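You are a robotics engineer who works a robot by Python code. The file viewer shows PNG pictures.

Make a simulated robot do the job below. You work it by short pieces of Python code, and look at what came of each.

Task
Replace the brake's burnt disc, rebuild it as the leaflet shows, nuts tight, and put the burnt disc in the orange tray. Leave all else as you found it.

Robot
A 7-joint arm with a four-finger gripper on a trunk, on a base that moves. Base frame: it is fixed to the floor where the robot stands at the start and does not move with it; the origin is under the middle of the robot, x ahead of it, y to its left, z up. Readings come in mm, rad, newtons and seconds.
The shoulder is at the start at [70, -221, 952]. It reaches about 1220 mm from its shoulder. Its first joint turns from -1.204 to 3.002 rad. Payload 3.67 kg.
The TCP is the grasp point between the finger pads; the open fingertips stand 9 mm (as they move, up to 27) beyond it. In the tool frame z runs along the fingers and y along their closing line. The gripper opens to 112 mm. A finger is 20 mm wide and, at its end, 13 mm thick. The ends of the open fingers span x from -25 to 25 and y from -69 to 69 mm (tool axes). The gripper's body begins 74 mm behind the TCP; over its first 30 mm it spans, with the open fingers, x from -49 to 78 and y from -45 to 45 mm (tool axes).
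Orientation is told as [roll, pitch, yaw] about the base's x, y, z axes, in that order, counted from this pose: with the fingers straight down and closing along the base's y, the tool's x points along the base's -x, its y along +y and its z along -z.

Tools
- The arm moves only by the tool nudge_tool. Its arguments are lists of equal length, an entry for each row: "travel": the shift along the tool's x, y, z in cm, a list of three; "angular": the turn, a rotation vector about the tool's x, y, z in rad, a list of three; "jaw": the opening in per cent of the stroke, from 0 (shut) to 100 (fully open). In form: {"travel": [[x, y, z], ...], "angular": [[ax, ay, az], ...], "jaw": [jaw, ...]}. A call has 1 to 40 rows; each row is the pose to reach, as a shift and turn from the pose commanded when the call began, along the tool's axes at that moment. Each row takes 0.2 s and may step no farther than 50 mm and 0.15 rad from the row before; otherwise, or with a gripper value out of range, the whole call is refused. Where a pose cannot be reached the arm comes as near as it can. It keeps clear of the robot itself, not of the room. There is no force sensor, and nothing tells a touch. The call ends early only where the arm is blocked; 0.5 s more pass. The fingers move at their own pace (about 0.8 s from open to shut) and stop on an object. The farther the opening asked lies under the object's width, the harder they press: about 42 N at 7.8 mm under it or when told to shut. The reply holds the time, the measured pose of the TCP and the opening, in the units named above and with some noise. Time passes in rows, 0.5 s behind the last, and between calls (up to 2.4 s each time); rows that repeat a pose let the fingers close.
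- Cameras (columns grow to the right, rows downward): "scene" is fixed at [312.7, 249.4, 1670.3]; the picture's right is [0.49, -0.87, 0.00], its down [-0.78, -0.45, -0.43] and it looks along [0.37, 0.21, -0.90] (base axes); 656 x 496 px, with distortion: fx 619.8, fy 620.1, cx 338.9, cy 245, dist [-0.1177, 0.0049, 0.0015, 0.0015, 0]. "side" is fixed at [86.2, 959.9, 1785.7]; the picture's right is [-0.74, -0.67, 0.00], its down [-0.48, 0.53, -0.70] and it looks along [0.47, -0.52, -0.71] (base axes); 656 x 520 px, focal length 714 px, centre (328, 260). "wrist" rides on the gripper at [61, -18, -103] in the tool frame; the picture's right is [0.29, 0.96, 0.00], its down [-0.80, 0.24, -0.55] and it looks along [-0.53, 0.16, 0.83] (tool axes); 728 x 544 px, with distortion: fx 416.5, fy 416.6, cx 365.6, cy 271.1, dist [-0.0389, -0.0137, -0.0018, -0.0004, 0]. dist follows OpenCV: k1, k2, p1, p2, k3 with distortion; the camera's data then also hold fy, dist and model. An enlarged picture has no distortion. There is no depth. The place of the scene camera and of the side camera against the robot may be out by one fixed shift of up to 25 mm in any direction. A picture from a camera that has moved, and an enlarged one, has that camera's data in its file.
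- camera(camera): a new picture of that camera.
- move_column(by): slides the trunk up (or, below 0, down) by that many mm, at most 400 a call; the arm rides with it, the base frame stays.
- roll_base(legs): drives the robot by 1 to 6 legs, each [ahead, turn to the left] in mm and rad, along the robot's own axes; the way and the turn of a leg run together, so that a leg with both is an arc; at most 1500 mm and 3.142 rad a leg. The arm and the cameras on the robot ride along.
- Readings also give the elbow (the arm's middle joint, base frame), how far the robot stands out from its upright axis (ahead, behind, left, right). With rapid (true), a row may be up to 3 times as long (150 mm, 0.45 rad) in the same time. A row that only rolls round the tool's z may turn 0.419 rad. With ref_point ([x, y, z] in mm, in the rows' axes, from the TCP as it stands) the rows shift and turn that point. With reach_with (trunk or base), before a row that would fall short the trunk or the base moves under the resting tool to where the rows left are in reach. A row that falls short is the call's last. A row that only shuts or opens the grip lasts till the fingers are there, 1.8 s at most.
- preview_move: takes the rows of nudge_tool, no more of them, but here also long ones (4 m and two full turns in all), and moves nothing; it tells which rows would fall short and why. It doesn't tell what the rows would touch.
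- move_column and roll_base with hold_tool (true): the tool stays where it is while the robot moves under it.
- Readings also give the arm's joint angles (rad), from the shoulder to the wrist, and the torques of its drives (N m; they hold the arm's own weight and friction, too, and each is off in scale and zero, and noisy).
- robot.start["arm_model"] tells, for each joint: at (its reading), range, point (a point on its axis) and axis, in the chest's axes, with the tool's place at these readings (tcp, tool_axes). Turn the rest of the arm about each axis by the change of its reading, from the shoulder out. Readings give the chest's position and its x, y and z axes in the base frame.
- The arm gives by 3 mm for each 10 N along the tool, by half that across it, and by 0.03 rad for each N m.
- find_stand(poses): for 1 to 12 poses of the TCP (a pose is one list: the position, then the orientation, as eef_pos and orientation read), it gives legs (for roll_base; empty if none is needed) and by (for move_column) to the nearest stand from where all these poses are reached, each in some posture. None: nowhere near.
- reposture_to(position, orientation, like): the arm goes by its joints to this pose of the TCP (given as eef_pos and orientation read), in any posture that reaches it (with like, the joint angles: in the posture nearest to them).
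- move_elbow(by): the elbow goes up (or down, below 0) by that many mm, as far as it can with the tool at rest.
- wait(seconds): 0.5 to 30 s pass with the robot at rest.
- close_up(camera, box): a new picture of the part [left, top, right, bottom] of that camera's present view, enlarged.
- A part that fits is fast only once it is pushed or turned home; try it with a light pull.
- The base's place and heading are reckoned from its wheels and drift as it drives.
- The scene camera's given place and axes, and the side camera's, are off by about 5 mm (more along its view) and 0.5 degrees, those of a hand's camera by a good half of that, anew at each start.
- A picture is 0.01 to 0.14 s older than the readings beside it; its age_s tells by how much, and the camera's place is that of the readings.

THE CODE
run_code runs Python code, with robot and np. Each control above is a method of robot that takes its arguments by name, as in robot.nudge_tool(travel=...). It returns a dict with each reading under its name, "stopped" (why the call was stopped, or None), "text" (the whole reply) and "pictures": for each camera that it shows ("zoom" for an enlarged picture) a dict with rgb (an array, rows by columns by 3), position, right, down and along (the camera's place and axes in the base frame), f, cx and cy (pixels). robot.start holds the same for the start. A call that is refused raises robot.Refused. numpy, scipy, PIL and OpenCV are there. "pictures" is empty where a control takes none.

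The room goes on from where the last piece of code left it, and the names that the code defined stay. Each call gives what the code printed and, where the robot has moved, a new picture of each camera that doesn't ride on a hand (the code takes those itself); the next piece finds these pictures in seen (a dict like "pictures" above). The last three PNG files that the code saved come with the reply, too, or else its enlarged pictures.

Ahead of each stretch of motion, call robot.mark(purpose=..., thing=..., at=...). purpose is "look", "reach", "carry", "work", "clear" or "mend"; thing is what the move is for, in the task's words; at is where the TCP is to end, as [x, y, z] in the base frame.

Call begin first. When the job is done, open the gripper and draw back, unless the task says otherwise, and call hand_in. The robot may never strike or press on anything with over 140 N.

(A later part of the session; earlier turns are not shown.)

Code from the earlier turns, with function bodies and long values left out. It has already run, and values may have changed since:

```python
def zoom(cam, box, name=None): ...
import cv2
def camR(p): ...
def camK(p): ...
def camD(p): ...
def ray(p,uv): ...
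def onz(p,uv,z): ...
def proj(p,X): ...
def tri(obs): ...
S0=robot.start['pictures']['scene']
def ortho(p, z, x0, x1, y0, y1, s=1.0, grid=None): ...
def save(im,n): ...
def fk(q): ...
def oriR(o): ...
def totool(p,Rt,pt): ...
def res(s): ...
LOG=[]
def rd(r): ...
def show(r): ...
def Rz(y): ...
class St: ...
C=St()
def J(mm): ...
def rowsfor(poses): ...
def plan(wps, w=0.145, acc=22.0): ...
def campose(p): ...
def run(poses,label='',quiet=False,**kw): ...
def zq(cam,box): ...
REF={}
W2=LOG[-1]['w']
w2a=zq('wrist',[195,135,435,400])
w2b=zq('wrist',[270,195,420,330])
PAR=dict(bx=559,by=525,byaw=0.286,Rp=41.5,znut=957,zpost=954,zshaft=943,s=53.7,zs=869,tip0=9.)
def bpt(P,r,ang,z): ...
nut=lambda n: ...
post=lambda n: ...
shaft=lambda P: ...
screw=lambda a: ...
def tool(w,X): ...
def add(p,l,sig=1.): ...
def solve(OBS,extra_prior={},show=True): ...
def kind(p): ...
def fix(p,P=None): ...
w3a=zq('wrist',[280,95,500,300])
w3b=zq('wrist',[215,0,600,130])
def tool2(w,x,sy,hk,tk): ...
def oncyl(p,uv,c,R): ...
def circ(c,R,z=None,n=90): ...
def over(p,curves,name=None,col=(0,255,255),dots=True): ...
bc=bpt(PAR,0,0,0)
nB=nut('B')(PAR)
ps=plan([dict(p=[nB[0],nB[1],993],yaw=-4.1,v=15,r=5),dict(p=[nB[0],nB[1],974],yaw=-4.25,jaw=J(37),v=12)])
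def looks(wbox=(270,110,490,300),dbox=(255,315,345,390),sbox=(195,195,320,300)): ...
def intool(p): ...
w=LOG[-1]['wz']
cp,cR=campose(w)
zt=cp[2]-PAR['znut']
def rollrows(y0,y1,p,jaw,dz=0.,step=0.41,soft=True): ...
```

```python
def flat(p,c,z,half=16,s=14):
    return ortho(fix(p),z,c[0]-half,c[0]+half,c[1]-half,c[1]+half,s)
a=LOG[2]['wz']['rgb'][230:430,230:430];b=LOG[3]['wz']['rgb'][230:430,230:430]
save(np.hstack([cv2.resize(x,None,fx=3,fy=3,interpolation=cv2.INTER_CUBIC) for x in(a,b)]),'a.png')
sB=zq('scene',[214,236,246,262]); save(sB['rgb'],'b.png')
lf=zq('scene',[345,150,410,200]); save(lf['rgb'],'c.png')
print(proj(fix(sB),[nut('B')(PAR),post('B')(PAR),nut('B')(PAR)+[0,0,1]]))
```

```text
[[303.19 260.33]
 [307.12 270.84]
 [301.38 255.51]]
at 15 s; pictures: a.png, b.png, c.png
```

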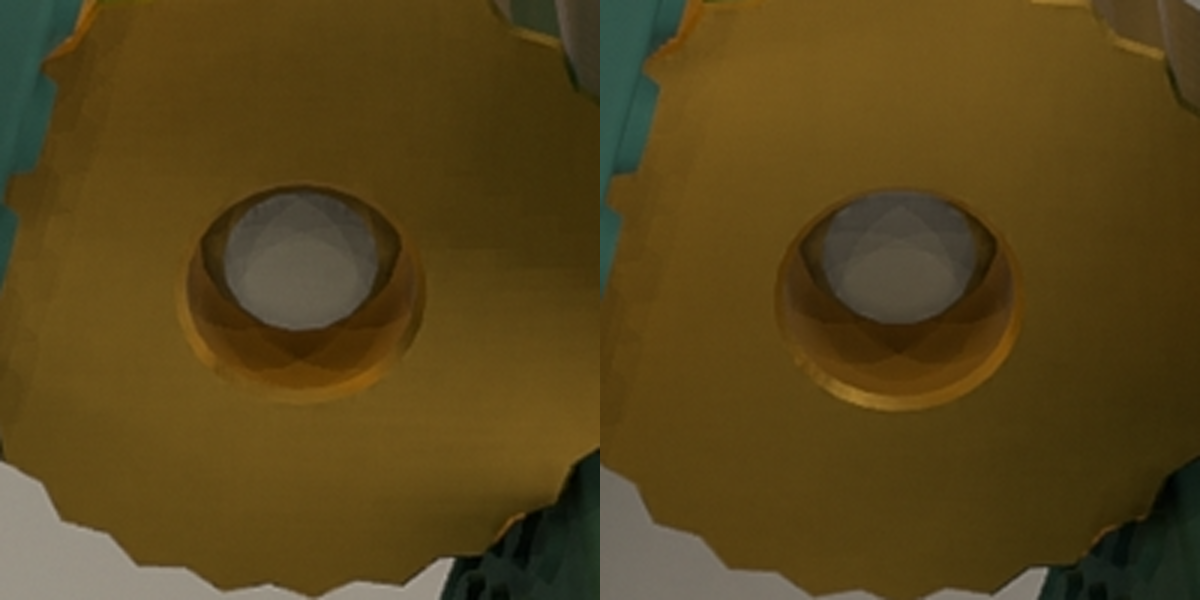

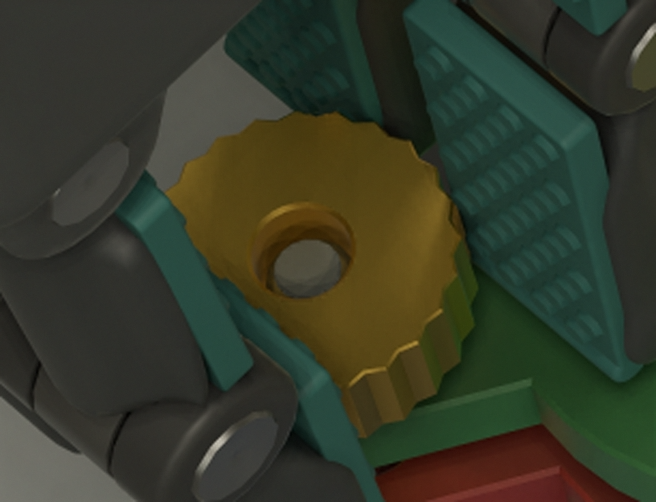

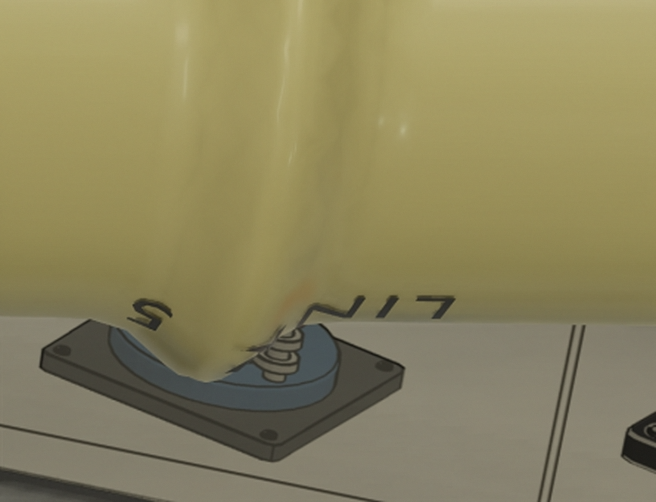

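```python
JO,JC=J(36),J(15)
def cycle(xy,z,y0,y1,dz,label):
    # let go, wind back to y0, grip at height z, turn to y1 while shifting dz
    p=np.array([xy[0],xy[1],z]); ps=[(C.p.copy(),C.yaw,JO)]
    ps+=rollrows(C.yaw,y0,np.r_[p[:2],C.p[2]],JO,dz=z-C.p[2])
    ps[1]=(ps[1][0],C.yaw+np.sign(y0-C.yaw)*0.14,JO)
    ps.append((p,y0,JC)); ps+=rollrows(y0,y1,p,JC,dz=dz)
    return run(ps,label)
def hole(name='a.png'):
    w=zq('wrist',[325,190,435,272]); LOG[-1]['hz']=w; save(w['rgb'],name); return w
h1=hole('a.png')
robot.mark(purpose='work',thing='nut',at=[540.2,550.5,979])
r=cycle((540.2,550.5),975.5,-4.25,1.45,3.5,'unscrew B2'); h2=hole('b.png')
```

```text
[4] unscrew B2 rows 34 t 23.3 cmd [540.2 550.5 979. ] yaw 1.450 | read-cmd [ 0.9  1.4 -4.2] cam-cmd [-0.89 -0.73 -3.86] rot(mrad) [ 3.2   3.56 -1.51] open 24.8
    q [1.871, 0.162, 1.721, 1.674, 1.89, 1.728, -2.44] tau [52.26, 4.82, 15.11, -6.83, 0.29, -0.19, 0.12] elbow [770.7, 134.3, 1111.3]
at 23 s; pictures: scene, side, a.png, b.png
```

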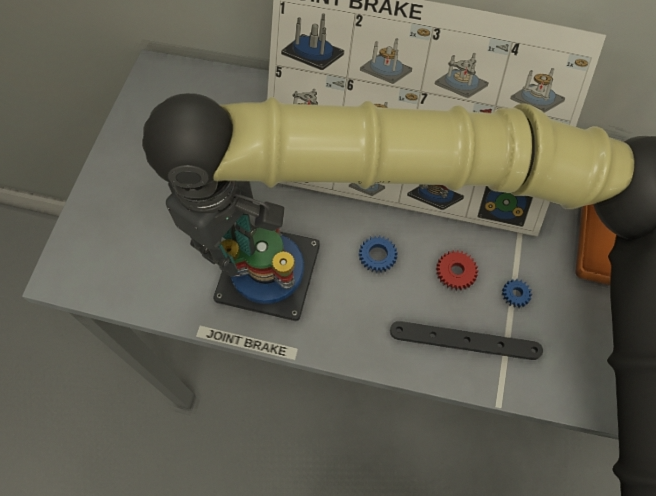

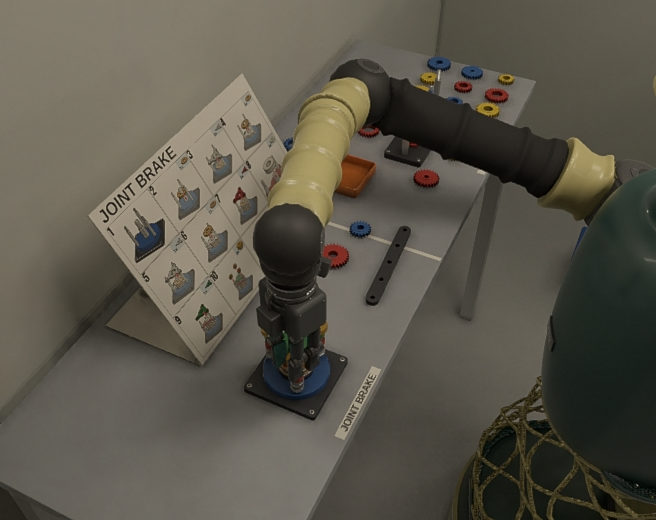

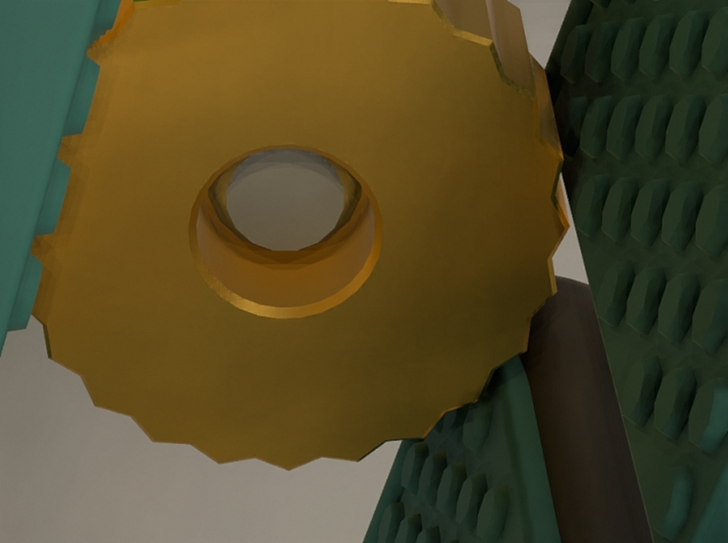

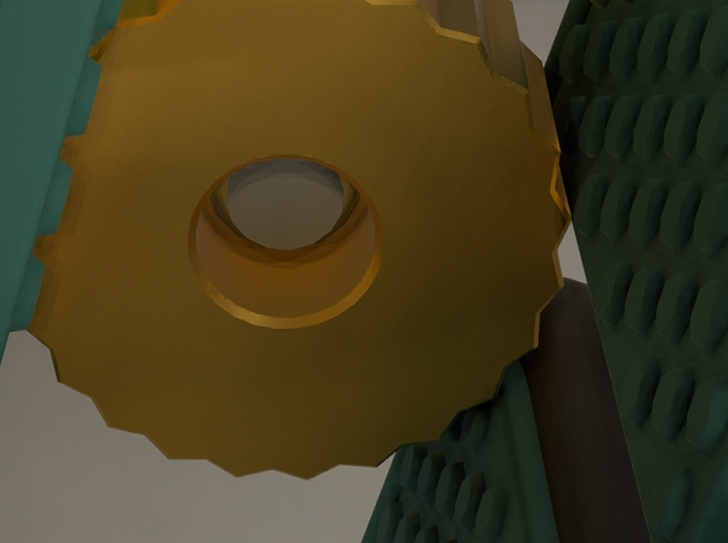

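```python
robot.mark(purpose='work',thing='nut',at=[540.2,550.5,981])
r=cycle((540.2,550.5),978,-4.25,1.45,3.0,'unscrew B3'); h3=hole('a.png')
d=zq('scene',[214,236,246,262]); save(d['rgb'],'b.png')
```

```text
[5] unscrew B3 rows 34 t 31.3 cmd [540.2 550.5 981. ] yaw 1.450 | read-cmd [-0.2  0.2 -2.2] cam-cmd [ 0.34  0.11 -3.03] rot(mrad) [-1.78 -2.18  2.65] open 25.2
    q [1.894, 0.162, 1.696, 1.67, 1.908, 1.71, -2.452] tau [49.06, 5.72, 15.69, -9.18, -0.31, -0.62, 0.09] elbow [766.7, 135.6, 1121.6]
at 31 s; pictures: scene, side, a.png, b.png
```

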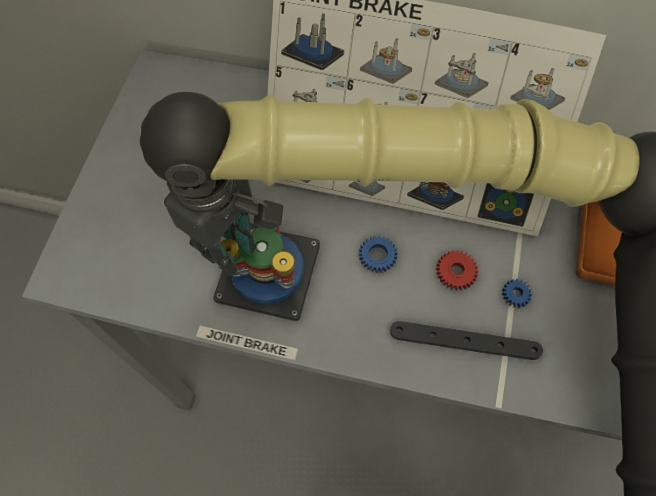

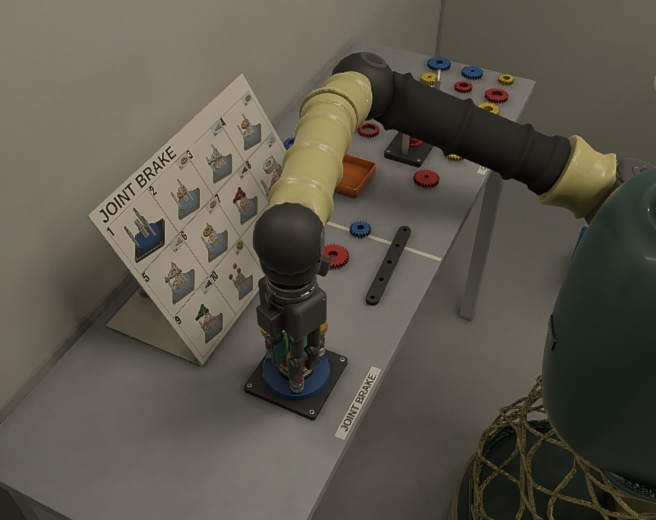

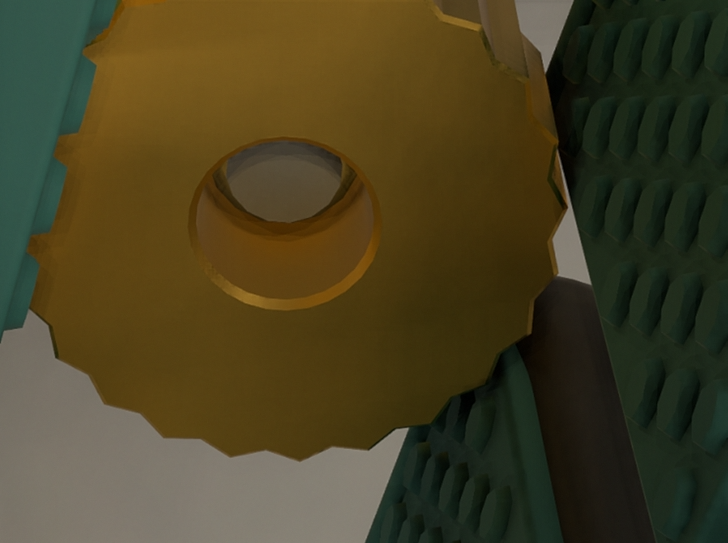

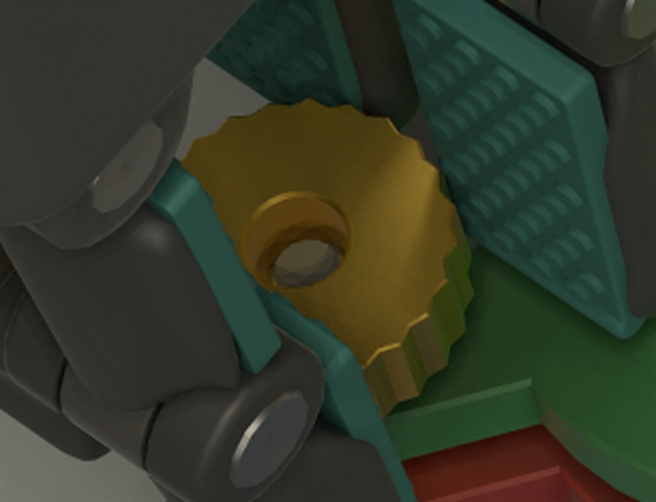

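```python
def zerr():
    L=LOG[-1]; return 0.5*(L['r']['eef_pos'][2]+campose(L['w'])[0][2])-L['cp'][2]
zg=978
for k in (4,5,6):
    zg+=1.2
    robot.mark(purpose='work',thing='nut',at=[540.2,550.5,zg+3.5])
    r=cycle((540.2,550.5),zg,-4.25,1.45,3.5,f'unscrew B{k}'); print('zerr',zerr())
    if r['stopped'] or zerr()>-1.5: break
hole('a.png'); d=zq('scene',[214,236,246,262]); save(d['rgb'],'b.png')
```

```text
[6] unscrew B4 rows 34 t 39.4 cmd [540.2 550.5 982.7] yaw 1.450 | read-cmd [ 0.6 -0.1 -2.2] cam-cmd [-0.56 -0.41 -1.16] rot(mrad) [3.67 0.57 1.3 ] open 25.2
    q [1.862, 0.161, 1.738, 1.672, 1.881, 1.742, -2.438] tau [48.84, 5.04, 14.51, -4.86, 0.5, 0.01, 0.1] elbow [769.5, 139.5, 1108.0]
zerr -1.6814548635397841
[7] unscrew B5 rows 34 t 47.6 cmd [540.2 550.5 983.9] yaw 1.450 | read-cmd [-0.5  0.5  0.6] cam-cmd [-1.06 -1.56  0.48] rot(mrad) [0.72 3.14 5.13] open 25.2
    q [1.888, 0.161, 1.714, 1.665, 1.906, 1.724, -2.452] tau [47.28, 5.66, 12.6, -6.33, 0.19, -0.11, 0.13] elbow [766.1, 135.1, 1119.3]
zerr 0.5396583005463071
at 48 s; pictures: scene, side, a.png, b.png
```

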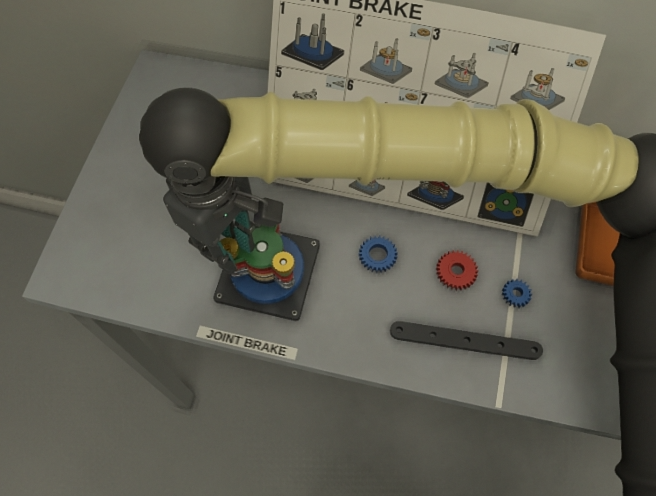

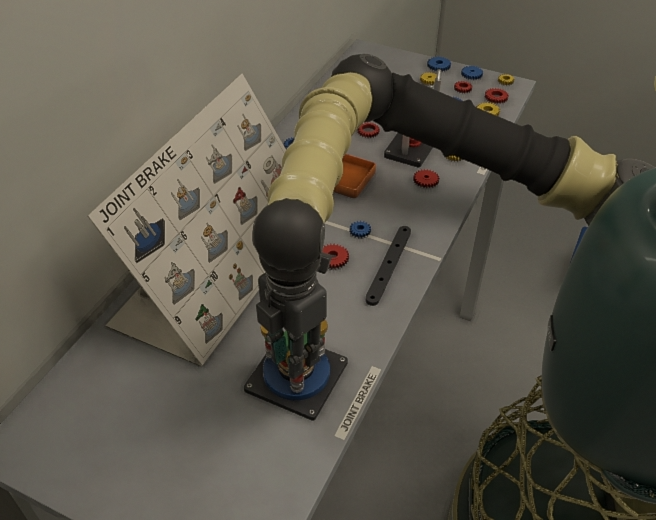

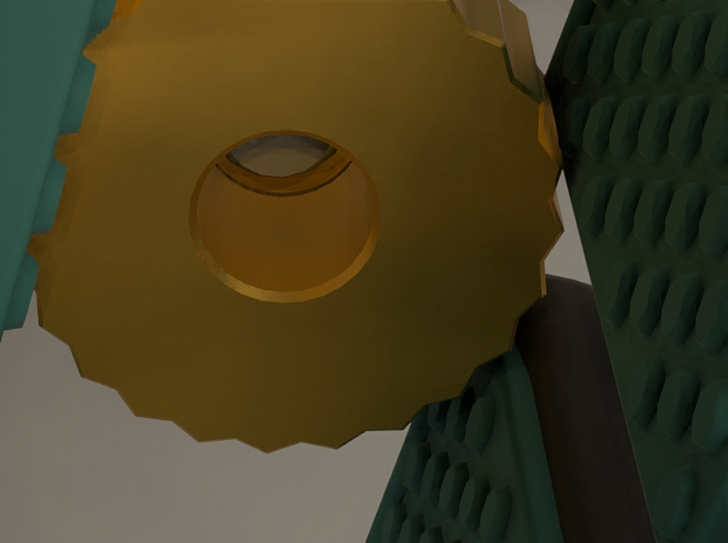

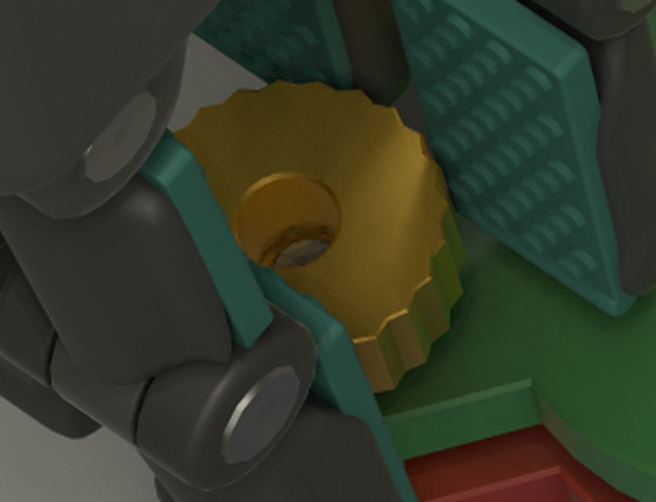

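```python
S1=robot.camera(camera='scene')['pictures']['scene']; D1=robot.camera(camera='side')['pictures']['side']
ls=zq('scene',[190,315,305,370]); ld=zq('side',[325,360,392,445]); save(ls['rgb'],'a.png'); save(ld['rgb'],'b.png')
def uv2(u,v,z=0.): 
    a=PAR['byaw']; return np.array([PAR['bx']+u*np.cos(a)-v*np.sin(a),PAR['by']+u*np.sin(a)+v*np.cos(a),z])
save(cv2.resize(W2['rgb'][30:130,160:440],None,fx=4,fy=4,interpolation=cv2.INTER_CUBIC),'c.png')
```

```text
at 48 s; pictures: a.png, b.png, c.png
```

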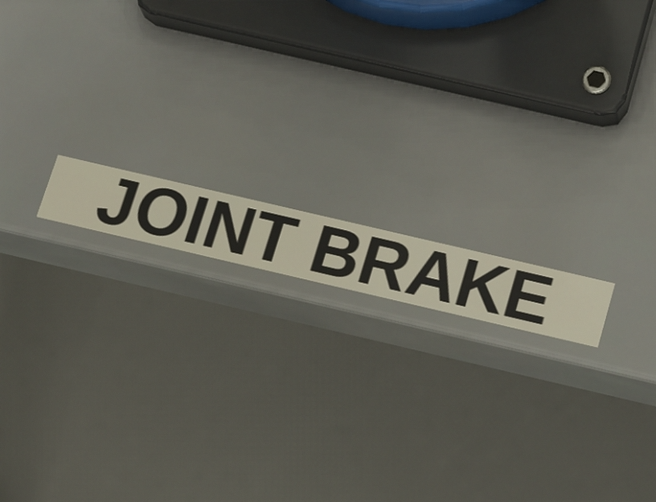

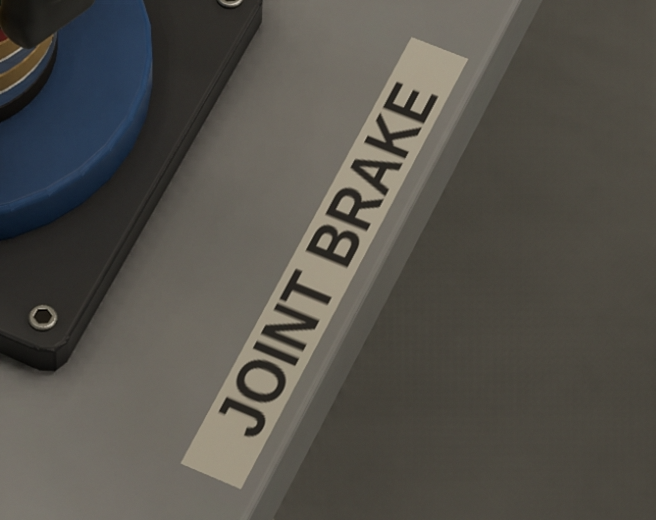

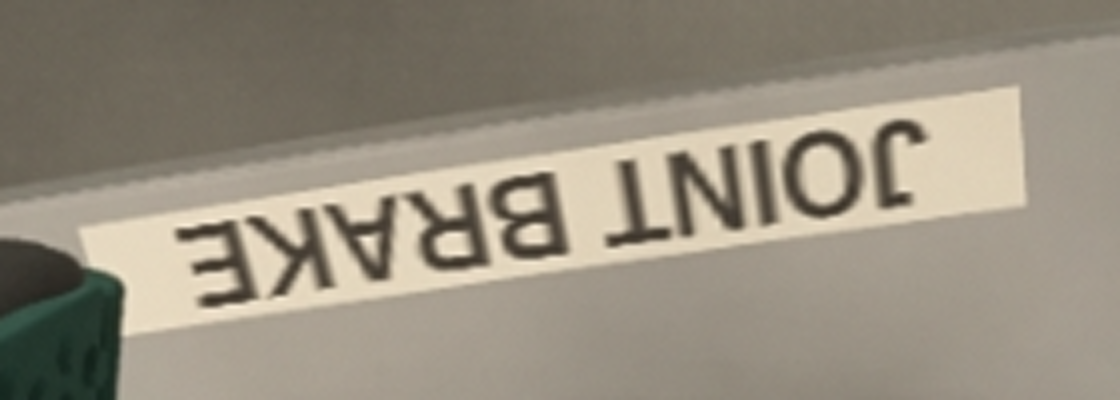

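```python
wl=lambda u,v:(160+(u+.5)/4-.5,30+(v+.5)/4-.5)
for a,b,c in [((37,217),(241,489),wl(1019,85)),((58,155),(181,463),wl(1026,204)),((598,347),(468,59),wl(77,227))]:
    print(tri([(fix(ls),a),(fix(ld),b)]),tri([(fix(ls),a),(fix(ld),b),(fix(W2),c)]))
print(tri([(fix(ls),(615,283)),(fix(ld),(412,37))]))
ZT=857.5
im=ortho(fix(S0),ZT,300,950,200,1000,1.2,None)
def dr(p,r,t):
    c=(int((1000-p[1])*1.2),int((950-p[0])*1.2)); cv2.circle(im,c,int(r*1.2),(0,255,255),1); cv2.putText(im,t,(c[0]-15,c[1]),0,0.5,(255,255,0),1)
LAY=dict(nB=(-70,-105),nC=(-15,-105),nA=(-70,-155),green=(70,255),spacer=(150,135),red=(-50,255),disc2=(0,0),steel2=(70,135),disc1=(0,0),steel1=(-50,135))
for k,(u,v) in LAY.items(): dr(uv2(u,v),14 if k[0]=='n' else 52,k)
save(im,'a.png')
```

```text
(array([440.86, 557.76, 857.98]), [0.04, 0.04]) (array([440.56, 557.81, 858.23]), [0.27, 0.25, 0.46])
(array([456.22, 562.06, 858.22]), [0.03, 0.03]) (array([455.98, 562.07, 858.35]), [0.21, 0.22, 0.4])
(array([478.48, 422.67, 857.67]), [0.07, 0.07]) (array([478.17, 422.47, 858.16]), [0.3, 0.43, 0.62])
(array([493.81, 426.96, 857.88]), [0.13, 0.13])
at 48 s; pictures: a.png
```

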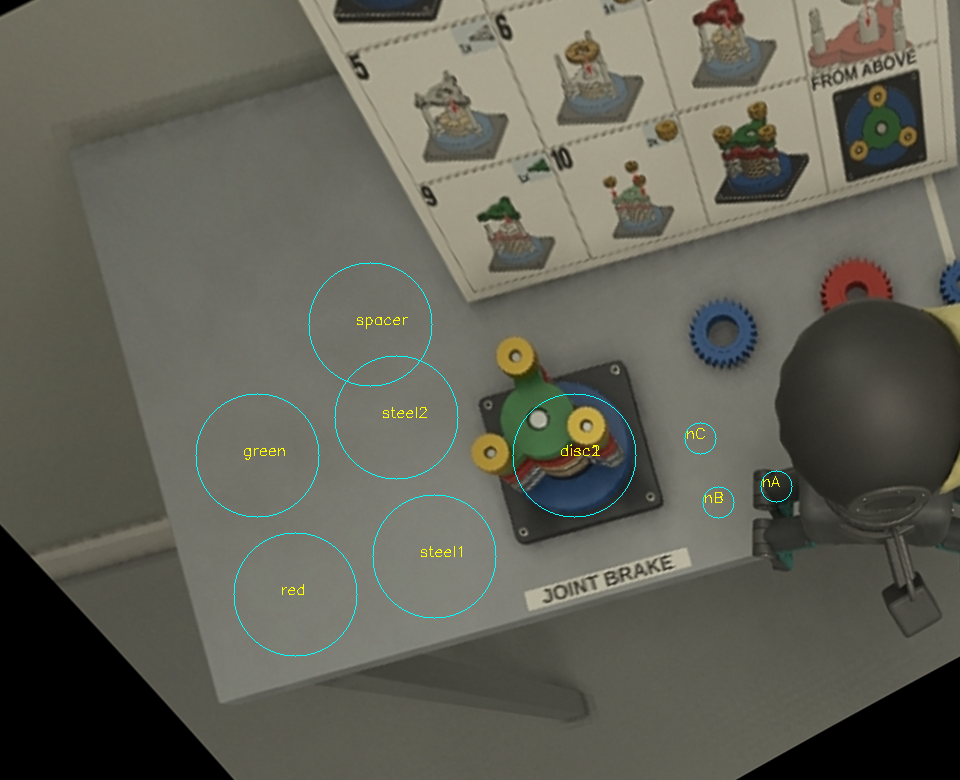

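```python
ZT=857.9
NUTREST={'B':uv2(1,-108),'C':uv2(-42,-108),'A':uv2(-85,-108)}
robot.mark(purpose='carry',thing='nut',at=list(NUTREST['B'][:2])+[892])
p0=C.p.copy()
r=run([(p0+[0,0,3],C.yaw,JC),(p0+[0,0,7],C.yaw,JC),(p0+[0,0,12],C.yaw,JC)],'lift B')
looks();
```

```text
[8] lift B rows 3 t 48.6 cmd [540.2 550.5 995.9] yaw 1.450 | read-cmd [-0.2  1.5 -0.5] cam-cmd [-0.2  -0.45 -0.48] rot(mrad) [-1.53  1.87  1.41] open 25.2
    q [1.899, 0.159, 1.723, 1.653, 1.916, 1.737, -2.454] tau [46.98, 5.27, 13.82, -5.89, 0.26, -0.17, 0.09] elbow [764.7, 132.9, 1124.7]
at 49 s; pictures: scene, side, a.png, b.png, c.png
```

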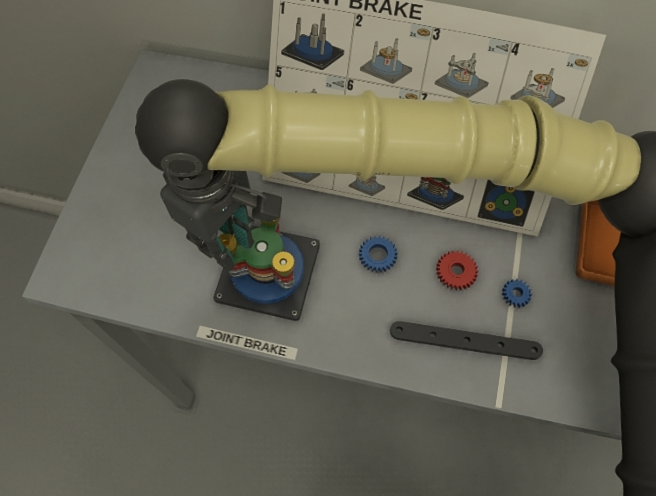

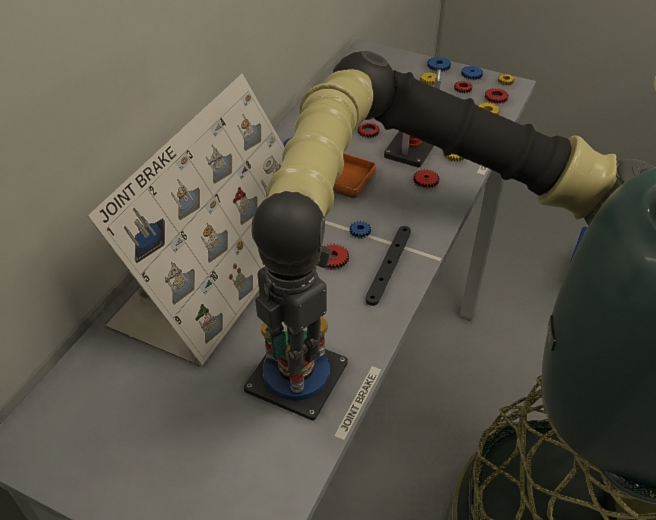

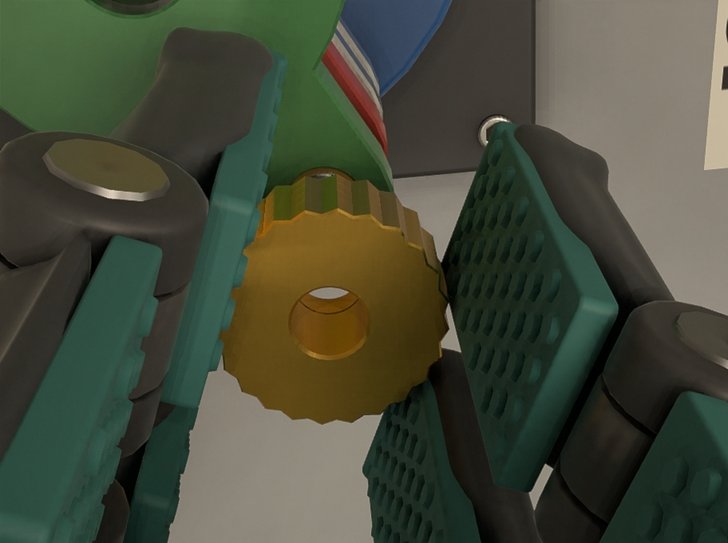

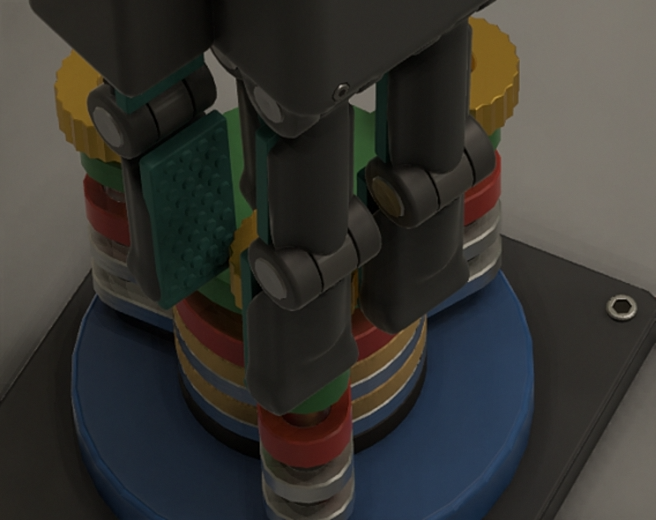

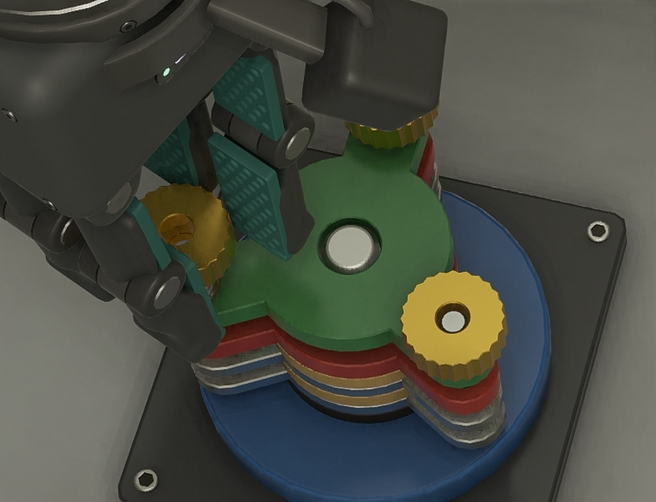

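```python
w=zq('wrist',[335,150,425,240]); save(w['rgb'],'a.png')
s=zq('scene',[214,232,246,266]); save(s['rgb'],'b.png')
nB=nut('B')(PAR)
print(proj(fix(w),[[nB[0]-.5,nB[1],z] for z in(942,948,956.7,962,968)]))
cp,cR=campose(w); 
for zt in (16,17,18): 
    print(zt,onz(intool(LOG[-1]['wz']),(329,322),zt))
```

```text
[[282.39 194.95]
 [283.06 229.69]
 [284.11 284.06]
 [284.8  319.75]
 [285.63 362.77]]
16 [ 0.43 -0.32 16.  ]
17 [-0.05 -0.16 17.  ]
18 [-0.53 -0.01 18.  ]
at 49 s; pictures: a.png, b.png
```

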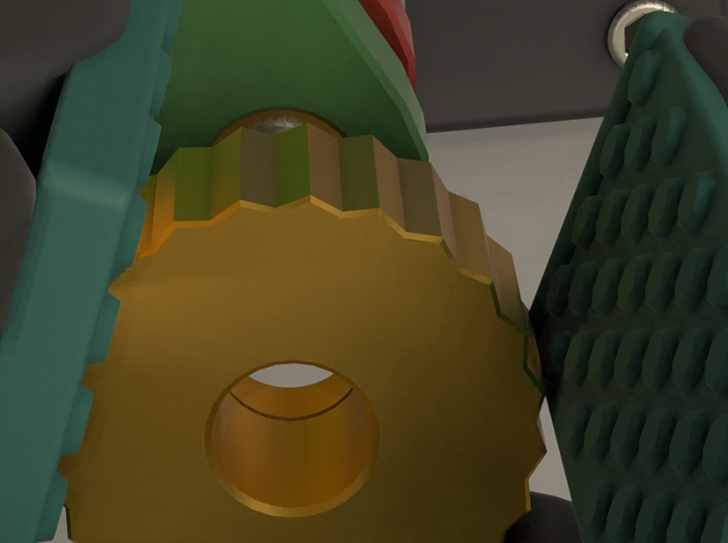

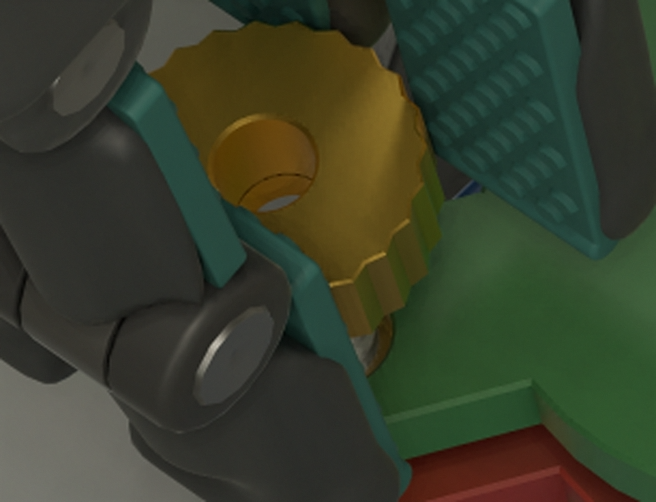

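```python
def oncyl_far(p,uv,c,R):
    o,d=ray(p,uv); a=d[:2]@d[:2];b=2*d[:2]@(o[:2]-c[:2]);cc=(o[:2]-c[:2])@(o[:2]-c[:2])-R*R
    t=(-b+np.sqrt(b*b-4*a*cc))/(2*a); return o+d*t
wt=intool(w)
a=onz(wt,(206,436),17);b=onz(wt,(380,436),17);c=(a+b)/2;print(c,np.linalg.norm(a-b)/2)
a=onz(wt,(217,440),17.6);b=onz(wt,(370,440),17.6);Rh=np.linalg.norm(a-b)/2;print(Rh)
for v in (506,419,387): print(oncyl_far(wt,(292,v),c,Rh))
print('knurl',oncyl(wt,(308,197),c,13.75),oncyl(wt,(307,124),c,13.75))
for z in(942,944): print(onz(fix(w),(280,108),z)-nB,onz(fix(s),(396,330),z)-nB)
```

```text
[ 0.03 -0.09 17.  ] 4.738883170651508
4.191500187317113
[-4.    1.08 16.76]
[-3.97  1.17 27.44]
[-3.96  1.2  31.73]
knurl [13.38 -3.35 16.91] [13.41 -3.26 27.57]
[  0.69  -5.86 -16.9 ] [  3.56  -4.38 -16.9 ]
[  0.82  -6.56 -14.9 ] [  2.93  -5.14 -14.9 ]
at 49 s; pictures: none, as the robot has not moved
```

```python
def route(wps,yaw,ok=lambda p:True):
    # positions by plan(); the turn is spread over the rows where ok(p)
    for sc in (1,.9,.8,.7,.6,.5,.42,.35,.3,.25,.2):
        ps=plan([{**k,'v':k.get('v',45.)*sc} for k in wps],acc=22*sc)
        prev=(C.p,C.yaw,C.jaw);cap=[]
        for q in ps:
            vert=np.linalg.norm(q[0][:2]-prev[0][:2])<1e-6 and abs(q[2]-prev[2])<1e-6
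            cap.append((0.41 if vert else 0.147) if ok(q[0]) and ok(prev[0]) else 0.); prev=q
        cap=np.array(cap)
        if cap.sum()>=abs(yaw-C.yaw): break
    else: raise Exception('no room to turn')
    f=np.cumsum(cap)/max(cap.sum(),1e-9)
    return [(q[0],C.yaw+(yaw-C.yaw)*k,q[2]) for q,k in zip(ps,f)]
def at(p,z): return np.array([p[0],p[1],z],float)
YA=PAR['byaw']
R_=NUTREST['B']
ps=route([dict(p=at(C.p,1012),r=14),dict(p=at(R_,1012),r=35),dict(p=at(R_,902)),dict(p=at(R_,889.6),v=7)],YA,ok=lambda p:p[2]>960)
r=run(ps,'set B')
w=zq('wrist',(270,110,490,300)); save(w['rgb'],'a.png')
d=zq('side',(255,315,345,390)); save(d['rgb'],'b.png'); d2=zq('side',(310,305,370,355)); save(d2['rgb'],'c.png')
```

```text
[9] set B rows 16 t 51.9 cmd [600.41 417.33 889.6 ] yaw 0.270 | read-cmd [0.79 0.77 2.1 ] cam-cmd [ 0.42 -0.39  1.87] rot(mrad) [ 0.64  0.88 -0.65] open 25.2
    q [1.936, 0.459, 1.51, 1.995, 1.909, 1.529, -1.302] tau [40.03, -1.79, 9.89, -5.08, 0.27, -0.24, 0.22] elbow [814.8, -10.5, 1118.5]
at 52 s; pictures: scene, side, a.png, b.png, c.png
```

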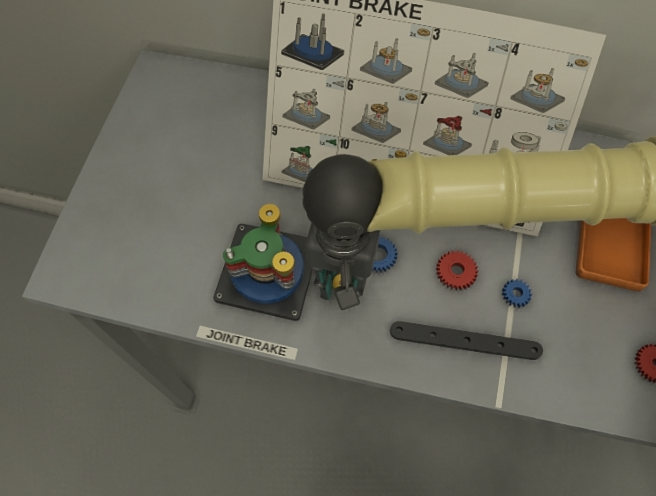

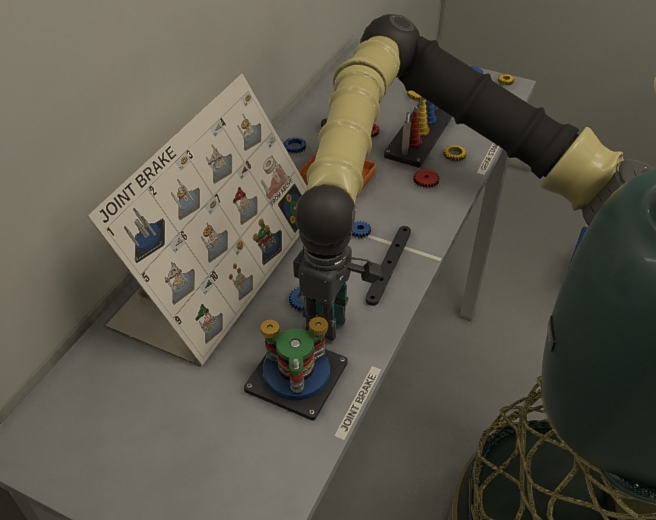

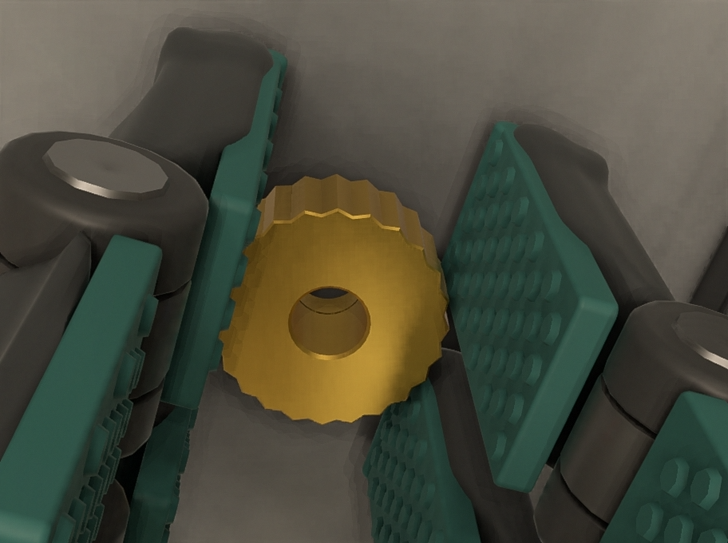

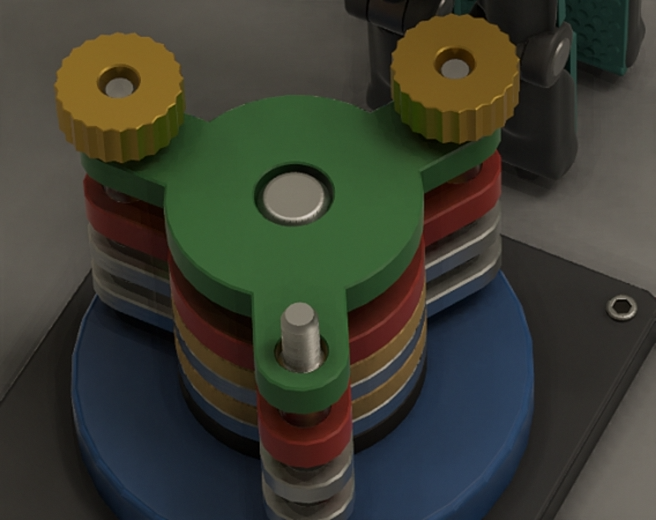

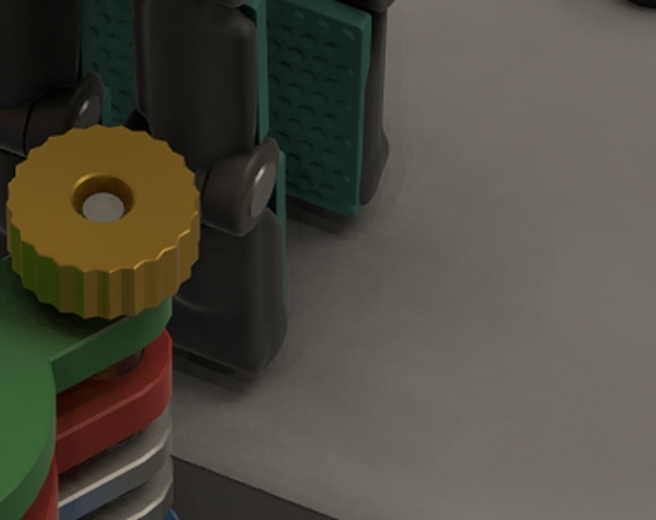

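```python
NUTZ={'B':891.6}
POST={'B':np.array([540.2,550.5]),'C':nut('C')(PAR)[:2]+[-0.6,-0.1],'A':nut('A')(PAR)[:2]+[-0.6,-0.1]}
Y0,Y1=-4.25,1.45
def to_nut(n):
    ps=[(C.p.copy(),C.yaw,JO)]; j=C.jaw; C.jaw=JO
    ps+=route([dict(p=at(C.p,1008),r=18),dict(p=at(POST[n],1008),r=12),dict(p=at(POST[n],974.5),v=14)],Y0,ok=lambda p:p[2]>935)
    C.jaw=j
    return ps
robot.mark(purpose='reach',thing='nut',at=list(POST['C'])+[974.5])
ps=to_nut('C'); print(len(ps)); print(robot.preview_move(**rowsfor(ps))['text'])
for p in ps: print(p[0],round(p[1],2))
```

```text
22
every row is in reach
[600.41 417.33 889.6 ] 0.27
[600.41 417.33 901.91] 0.27
[600.41 417.33 915.16] 0.27
[600.41 417.33 928.41] 0.27
[600.41 417.33 941.66] 0.27
[600.41 417.33 954.91] -0.13
[600.41 417.33 968.15] -0.54
[600.41 417.33 981.4 ] -0.94
[600.22 417.62 994.63] -1.08
[ 596.55  423.28 1005.51] -1.23
[ 589.57  434.06 1008.  ] -1.37
[ 582.37  445.18 1008.  ] -1.52
[ 575.17  456.3  1008.  ] -1.66
[ 567.97  467.42 1008.  ] -1.8
[ 561.74  477.03 1005.91] -1.95
[559.72 480.15 999.77] -2.09
[559.53 480.45 995.11] -2.24
[559.53 480.45 990.99] -2.64
[559.53 480.45 986.87] -3.04
[559.53 480.45 982.74] -3.44
[559.53 480.45 978.62] -3.85
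[559.53 480.45 974.5 ] -4.25
at 52 s; pictures: scene, side
```

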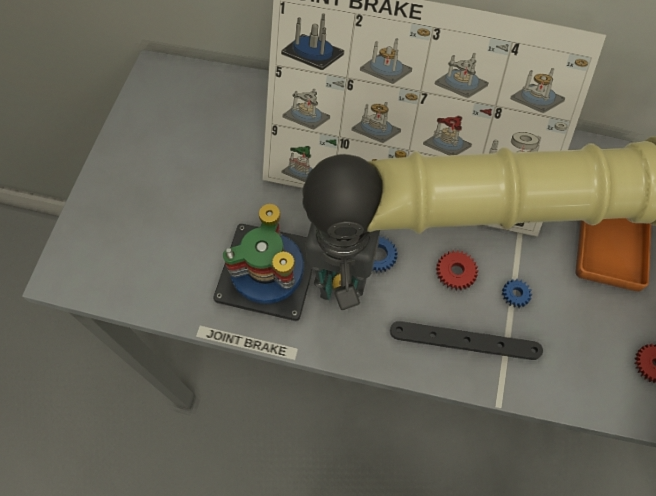

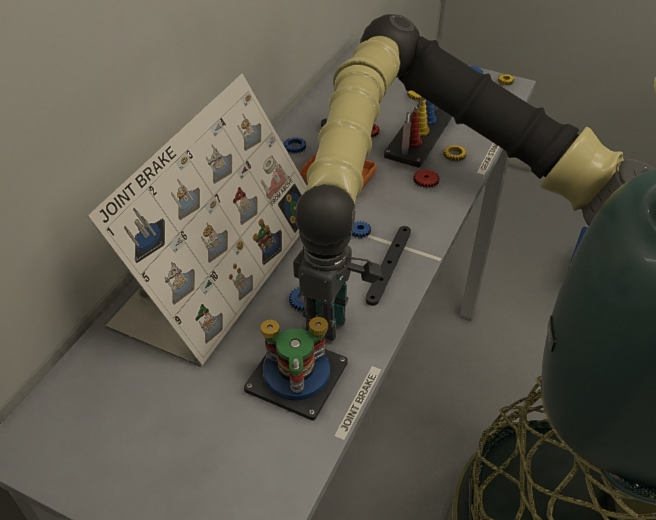

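```python
ps.append((ps[-1][0],ps[-1][1],JC))
r=run(ps,'grip C')
w,d,s=looks(dbox=(270,290,370,370),sbox=(230,215,370,330))
cp,cR=campose(w); print('nut in tool',onz(intool(w),(331,328),cp[2]-PAR['znut']))
```

```text
Traceback (most recent call last):
  File "code37", line 3, in <module>
    r=run(ps,'grip C')
  File "code13", line 48, in run
    r=robot.nudge_tool(**rowsfor(poses),**kw)
Refused: row 6 steps farther than a row can; nothing moved
at 52 s; pictures: scene, side
```

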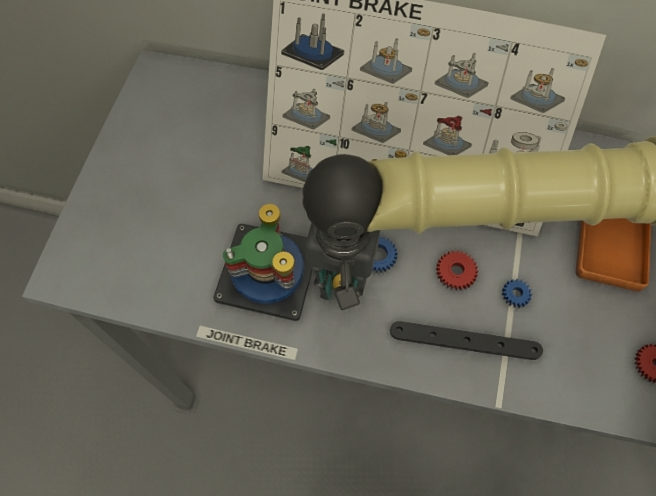

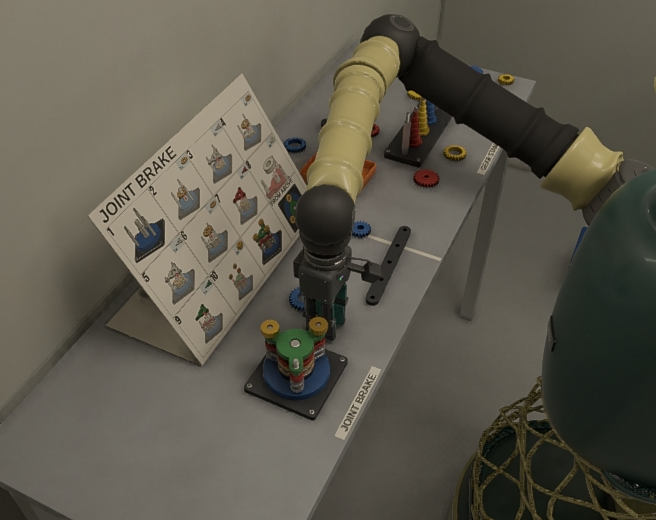

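```python
def route(wps,yaw,ok=lambda p:True,partial=False):
    for sc in (1,.9,.8,.7,.6,.5,.42,.35,.3,.25,.2):
        ps=plan([{**k,'v':k.get('v',45.)*sc} for k in wps],acc=22*sc)
        prev=C.p;cap=[]
        for q in ps: cap.append(0.147 if ok(q[0]) and ok(prev) else 0.); prev=q[0]
        cap=np.array(cap)
        if cap.sum()>=abs(yaw-C.yaw): break
        if partial and sc<=partial: yaw=C.yaw+np.sign(yaw-C.yaw)*cap.sum(); break
    else: raise Exception('no room to turn')
    f=np.cumsum(cap)/max(cap.sum(),1e-9)
    return [(q[0],C.yaw+(yaw-C.yaw)*k,q[2]) for q,k in zip(ps,f)]
def to_nut(n):
    ps=[(C.p.copy(),C.yaw,JO)]; j=C.jaw; C.jaw=JO
    ps+=route([dict(p=at(C.p,1008),r=18),dict(p=at(POST[n],1008),r=12),dict(p=at(POST[n],974.5),v=14)],Y0,ok=lambda p:p[2]>912,partial=0.5)
    C.jaw=j
    if abs(ps[-1][1]-Y0)>1e-6:
        y=ps[-1][1]; m=int(np.ceil(abs(Y0-y)/0.36)); ps+=[(ps[-1][0],y+(Y0-y)*(i+1)/m,JO) for i in range(m)]
    ps.append((ps[-1][0],Y0,JC))
    return ps
ps=to_nut('C'); print(len(ps))
r=run(ps,'grip C')
w,d,s=looks(dbox=(270,290,370,370),sbox=(230,215,370,330))
cp,cR=campose(w); print('nut in tool',onz(intool(w),(331,328),cp[2]-PAR['znut']))
```

```text
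24
[10] grip C rows 24 t 57.7 cmd [559.53 480.45 974.5 ] yaw -4.250 | read-cmd [-1.03  0.15 -1.  ] cam-cmd [-1.57 -1.46 -0.44] rot(mrad) [0.89 0.47 1.48] open 25.2
    q [2.615, 0.094, 0.894, 1.829, 2.621, 1.087, 2.758] tau [33.13, 13.06, 5.66, -17.02, 0.52, -0.01, -0.09] elbow [577.5, 41.8, 1392.2]
nut in tool [ 0.18 -0.01 15.16]
at 58 s; pictures: scene, side, a.png, b.png, c.png
```

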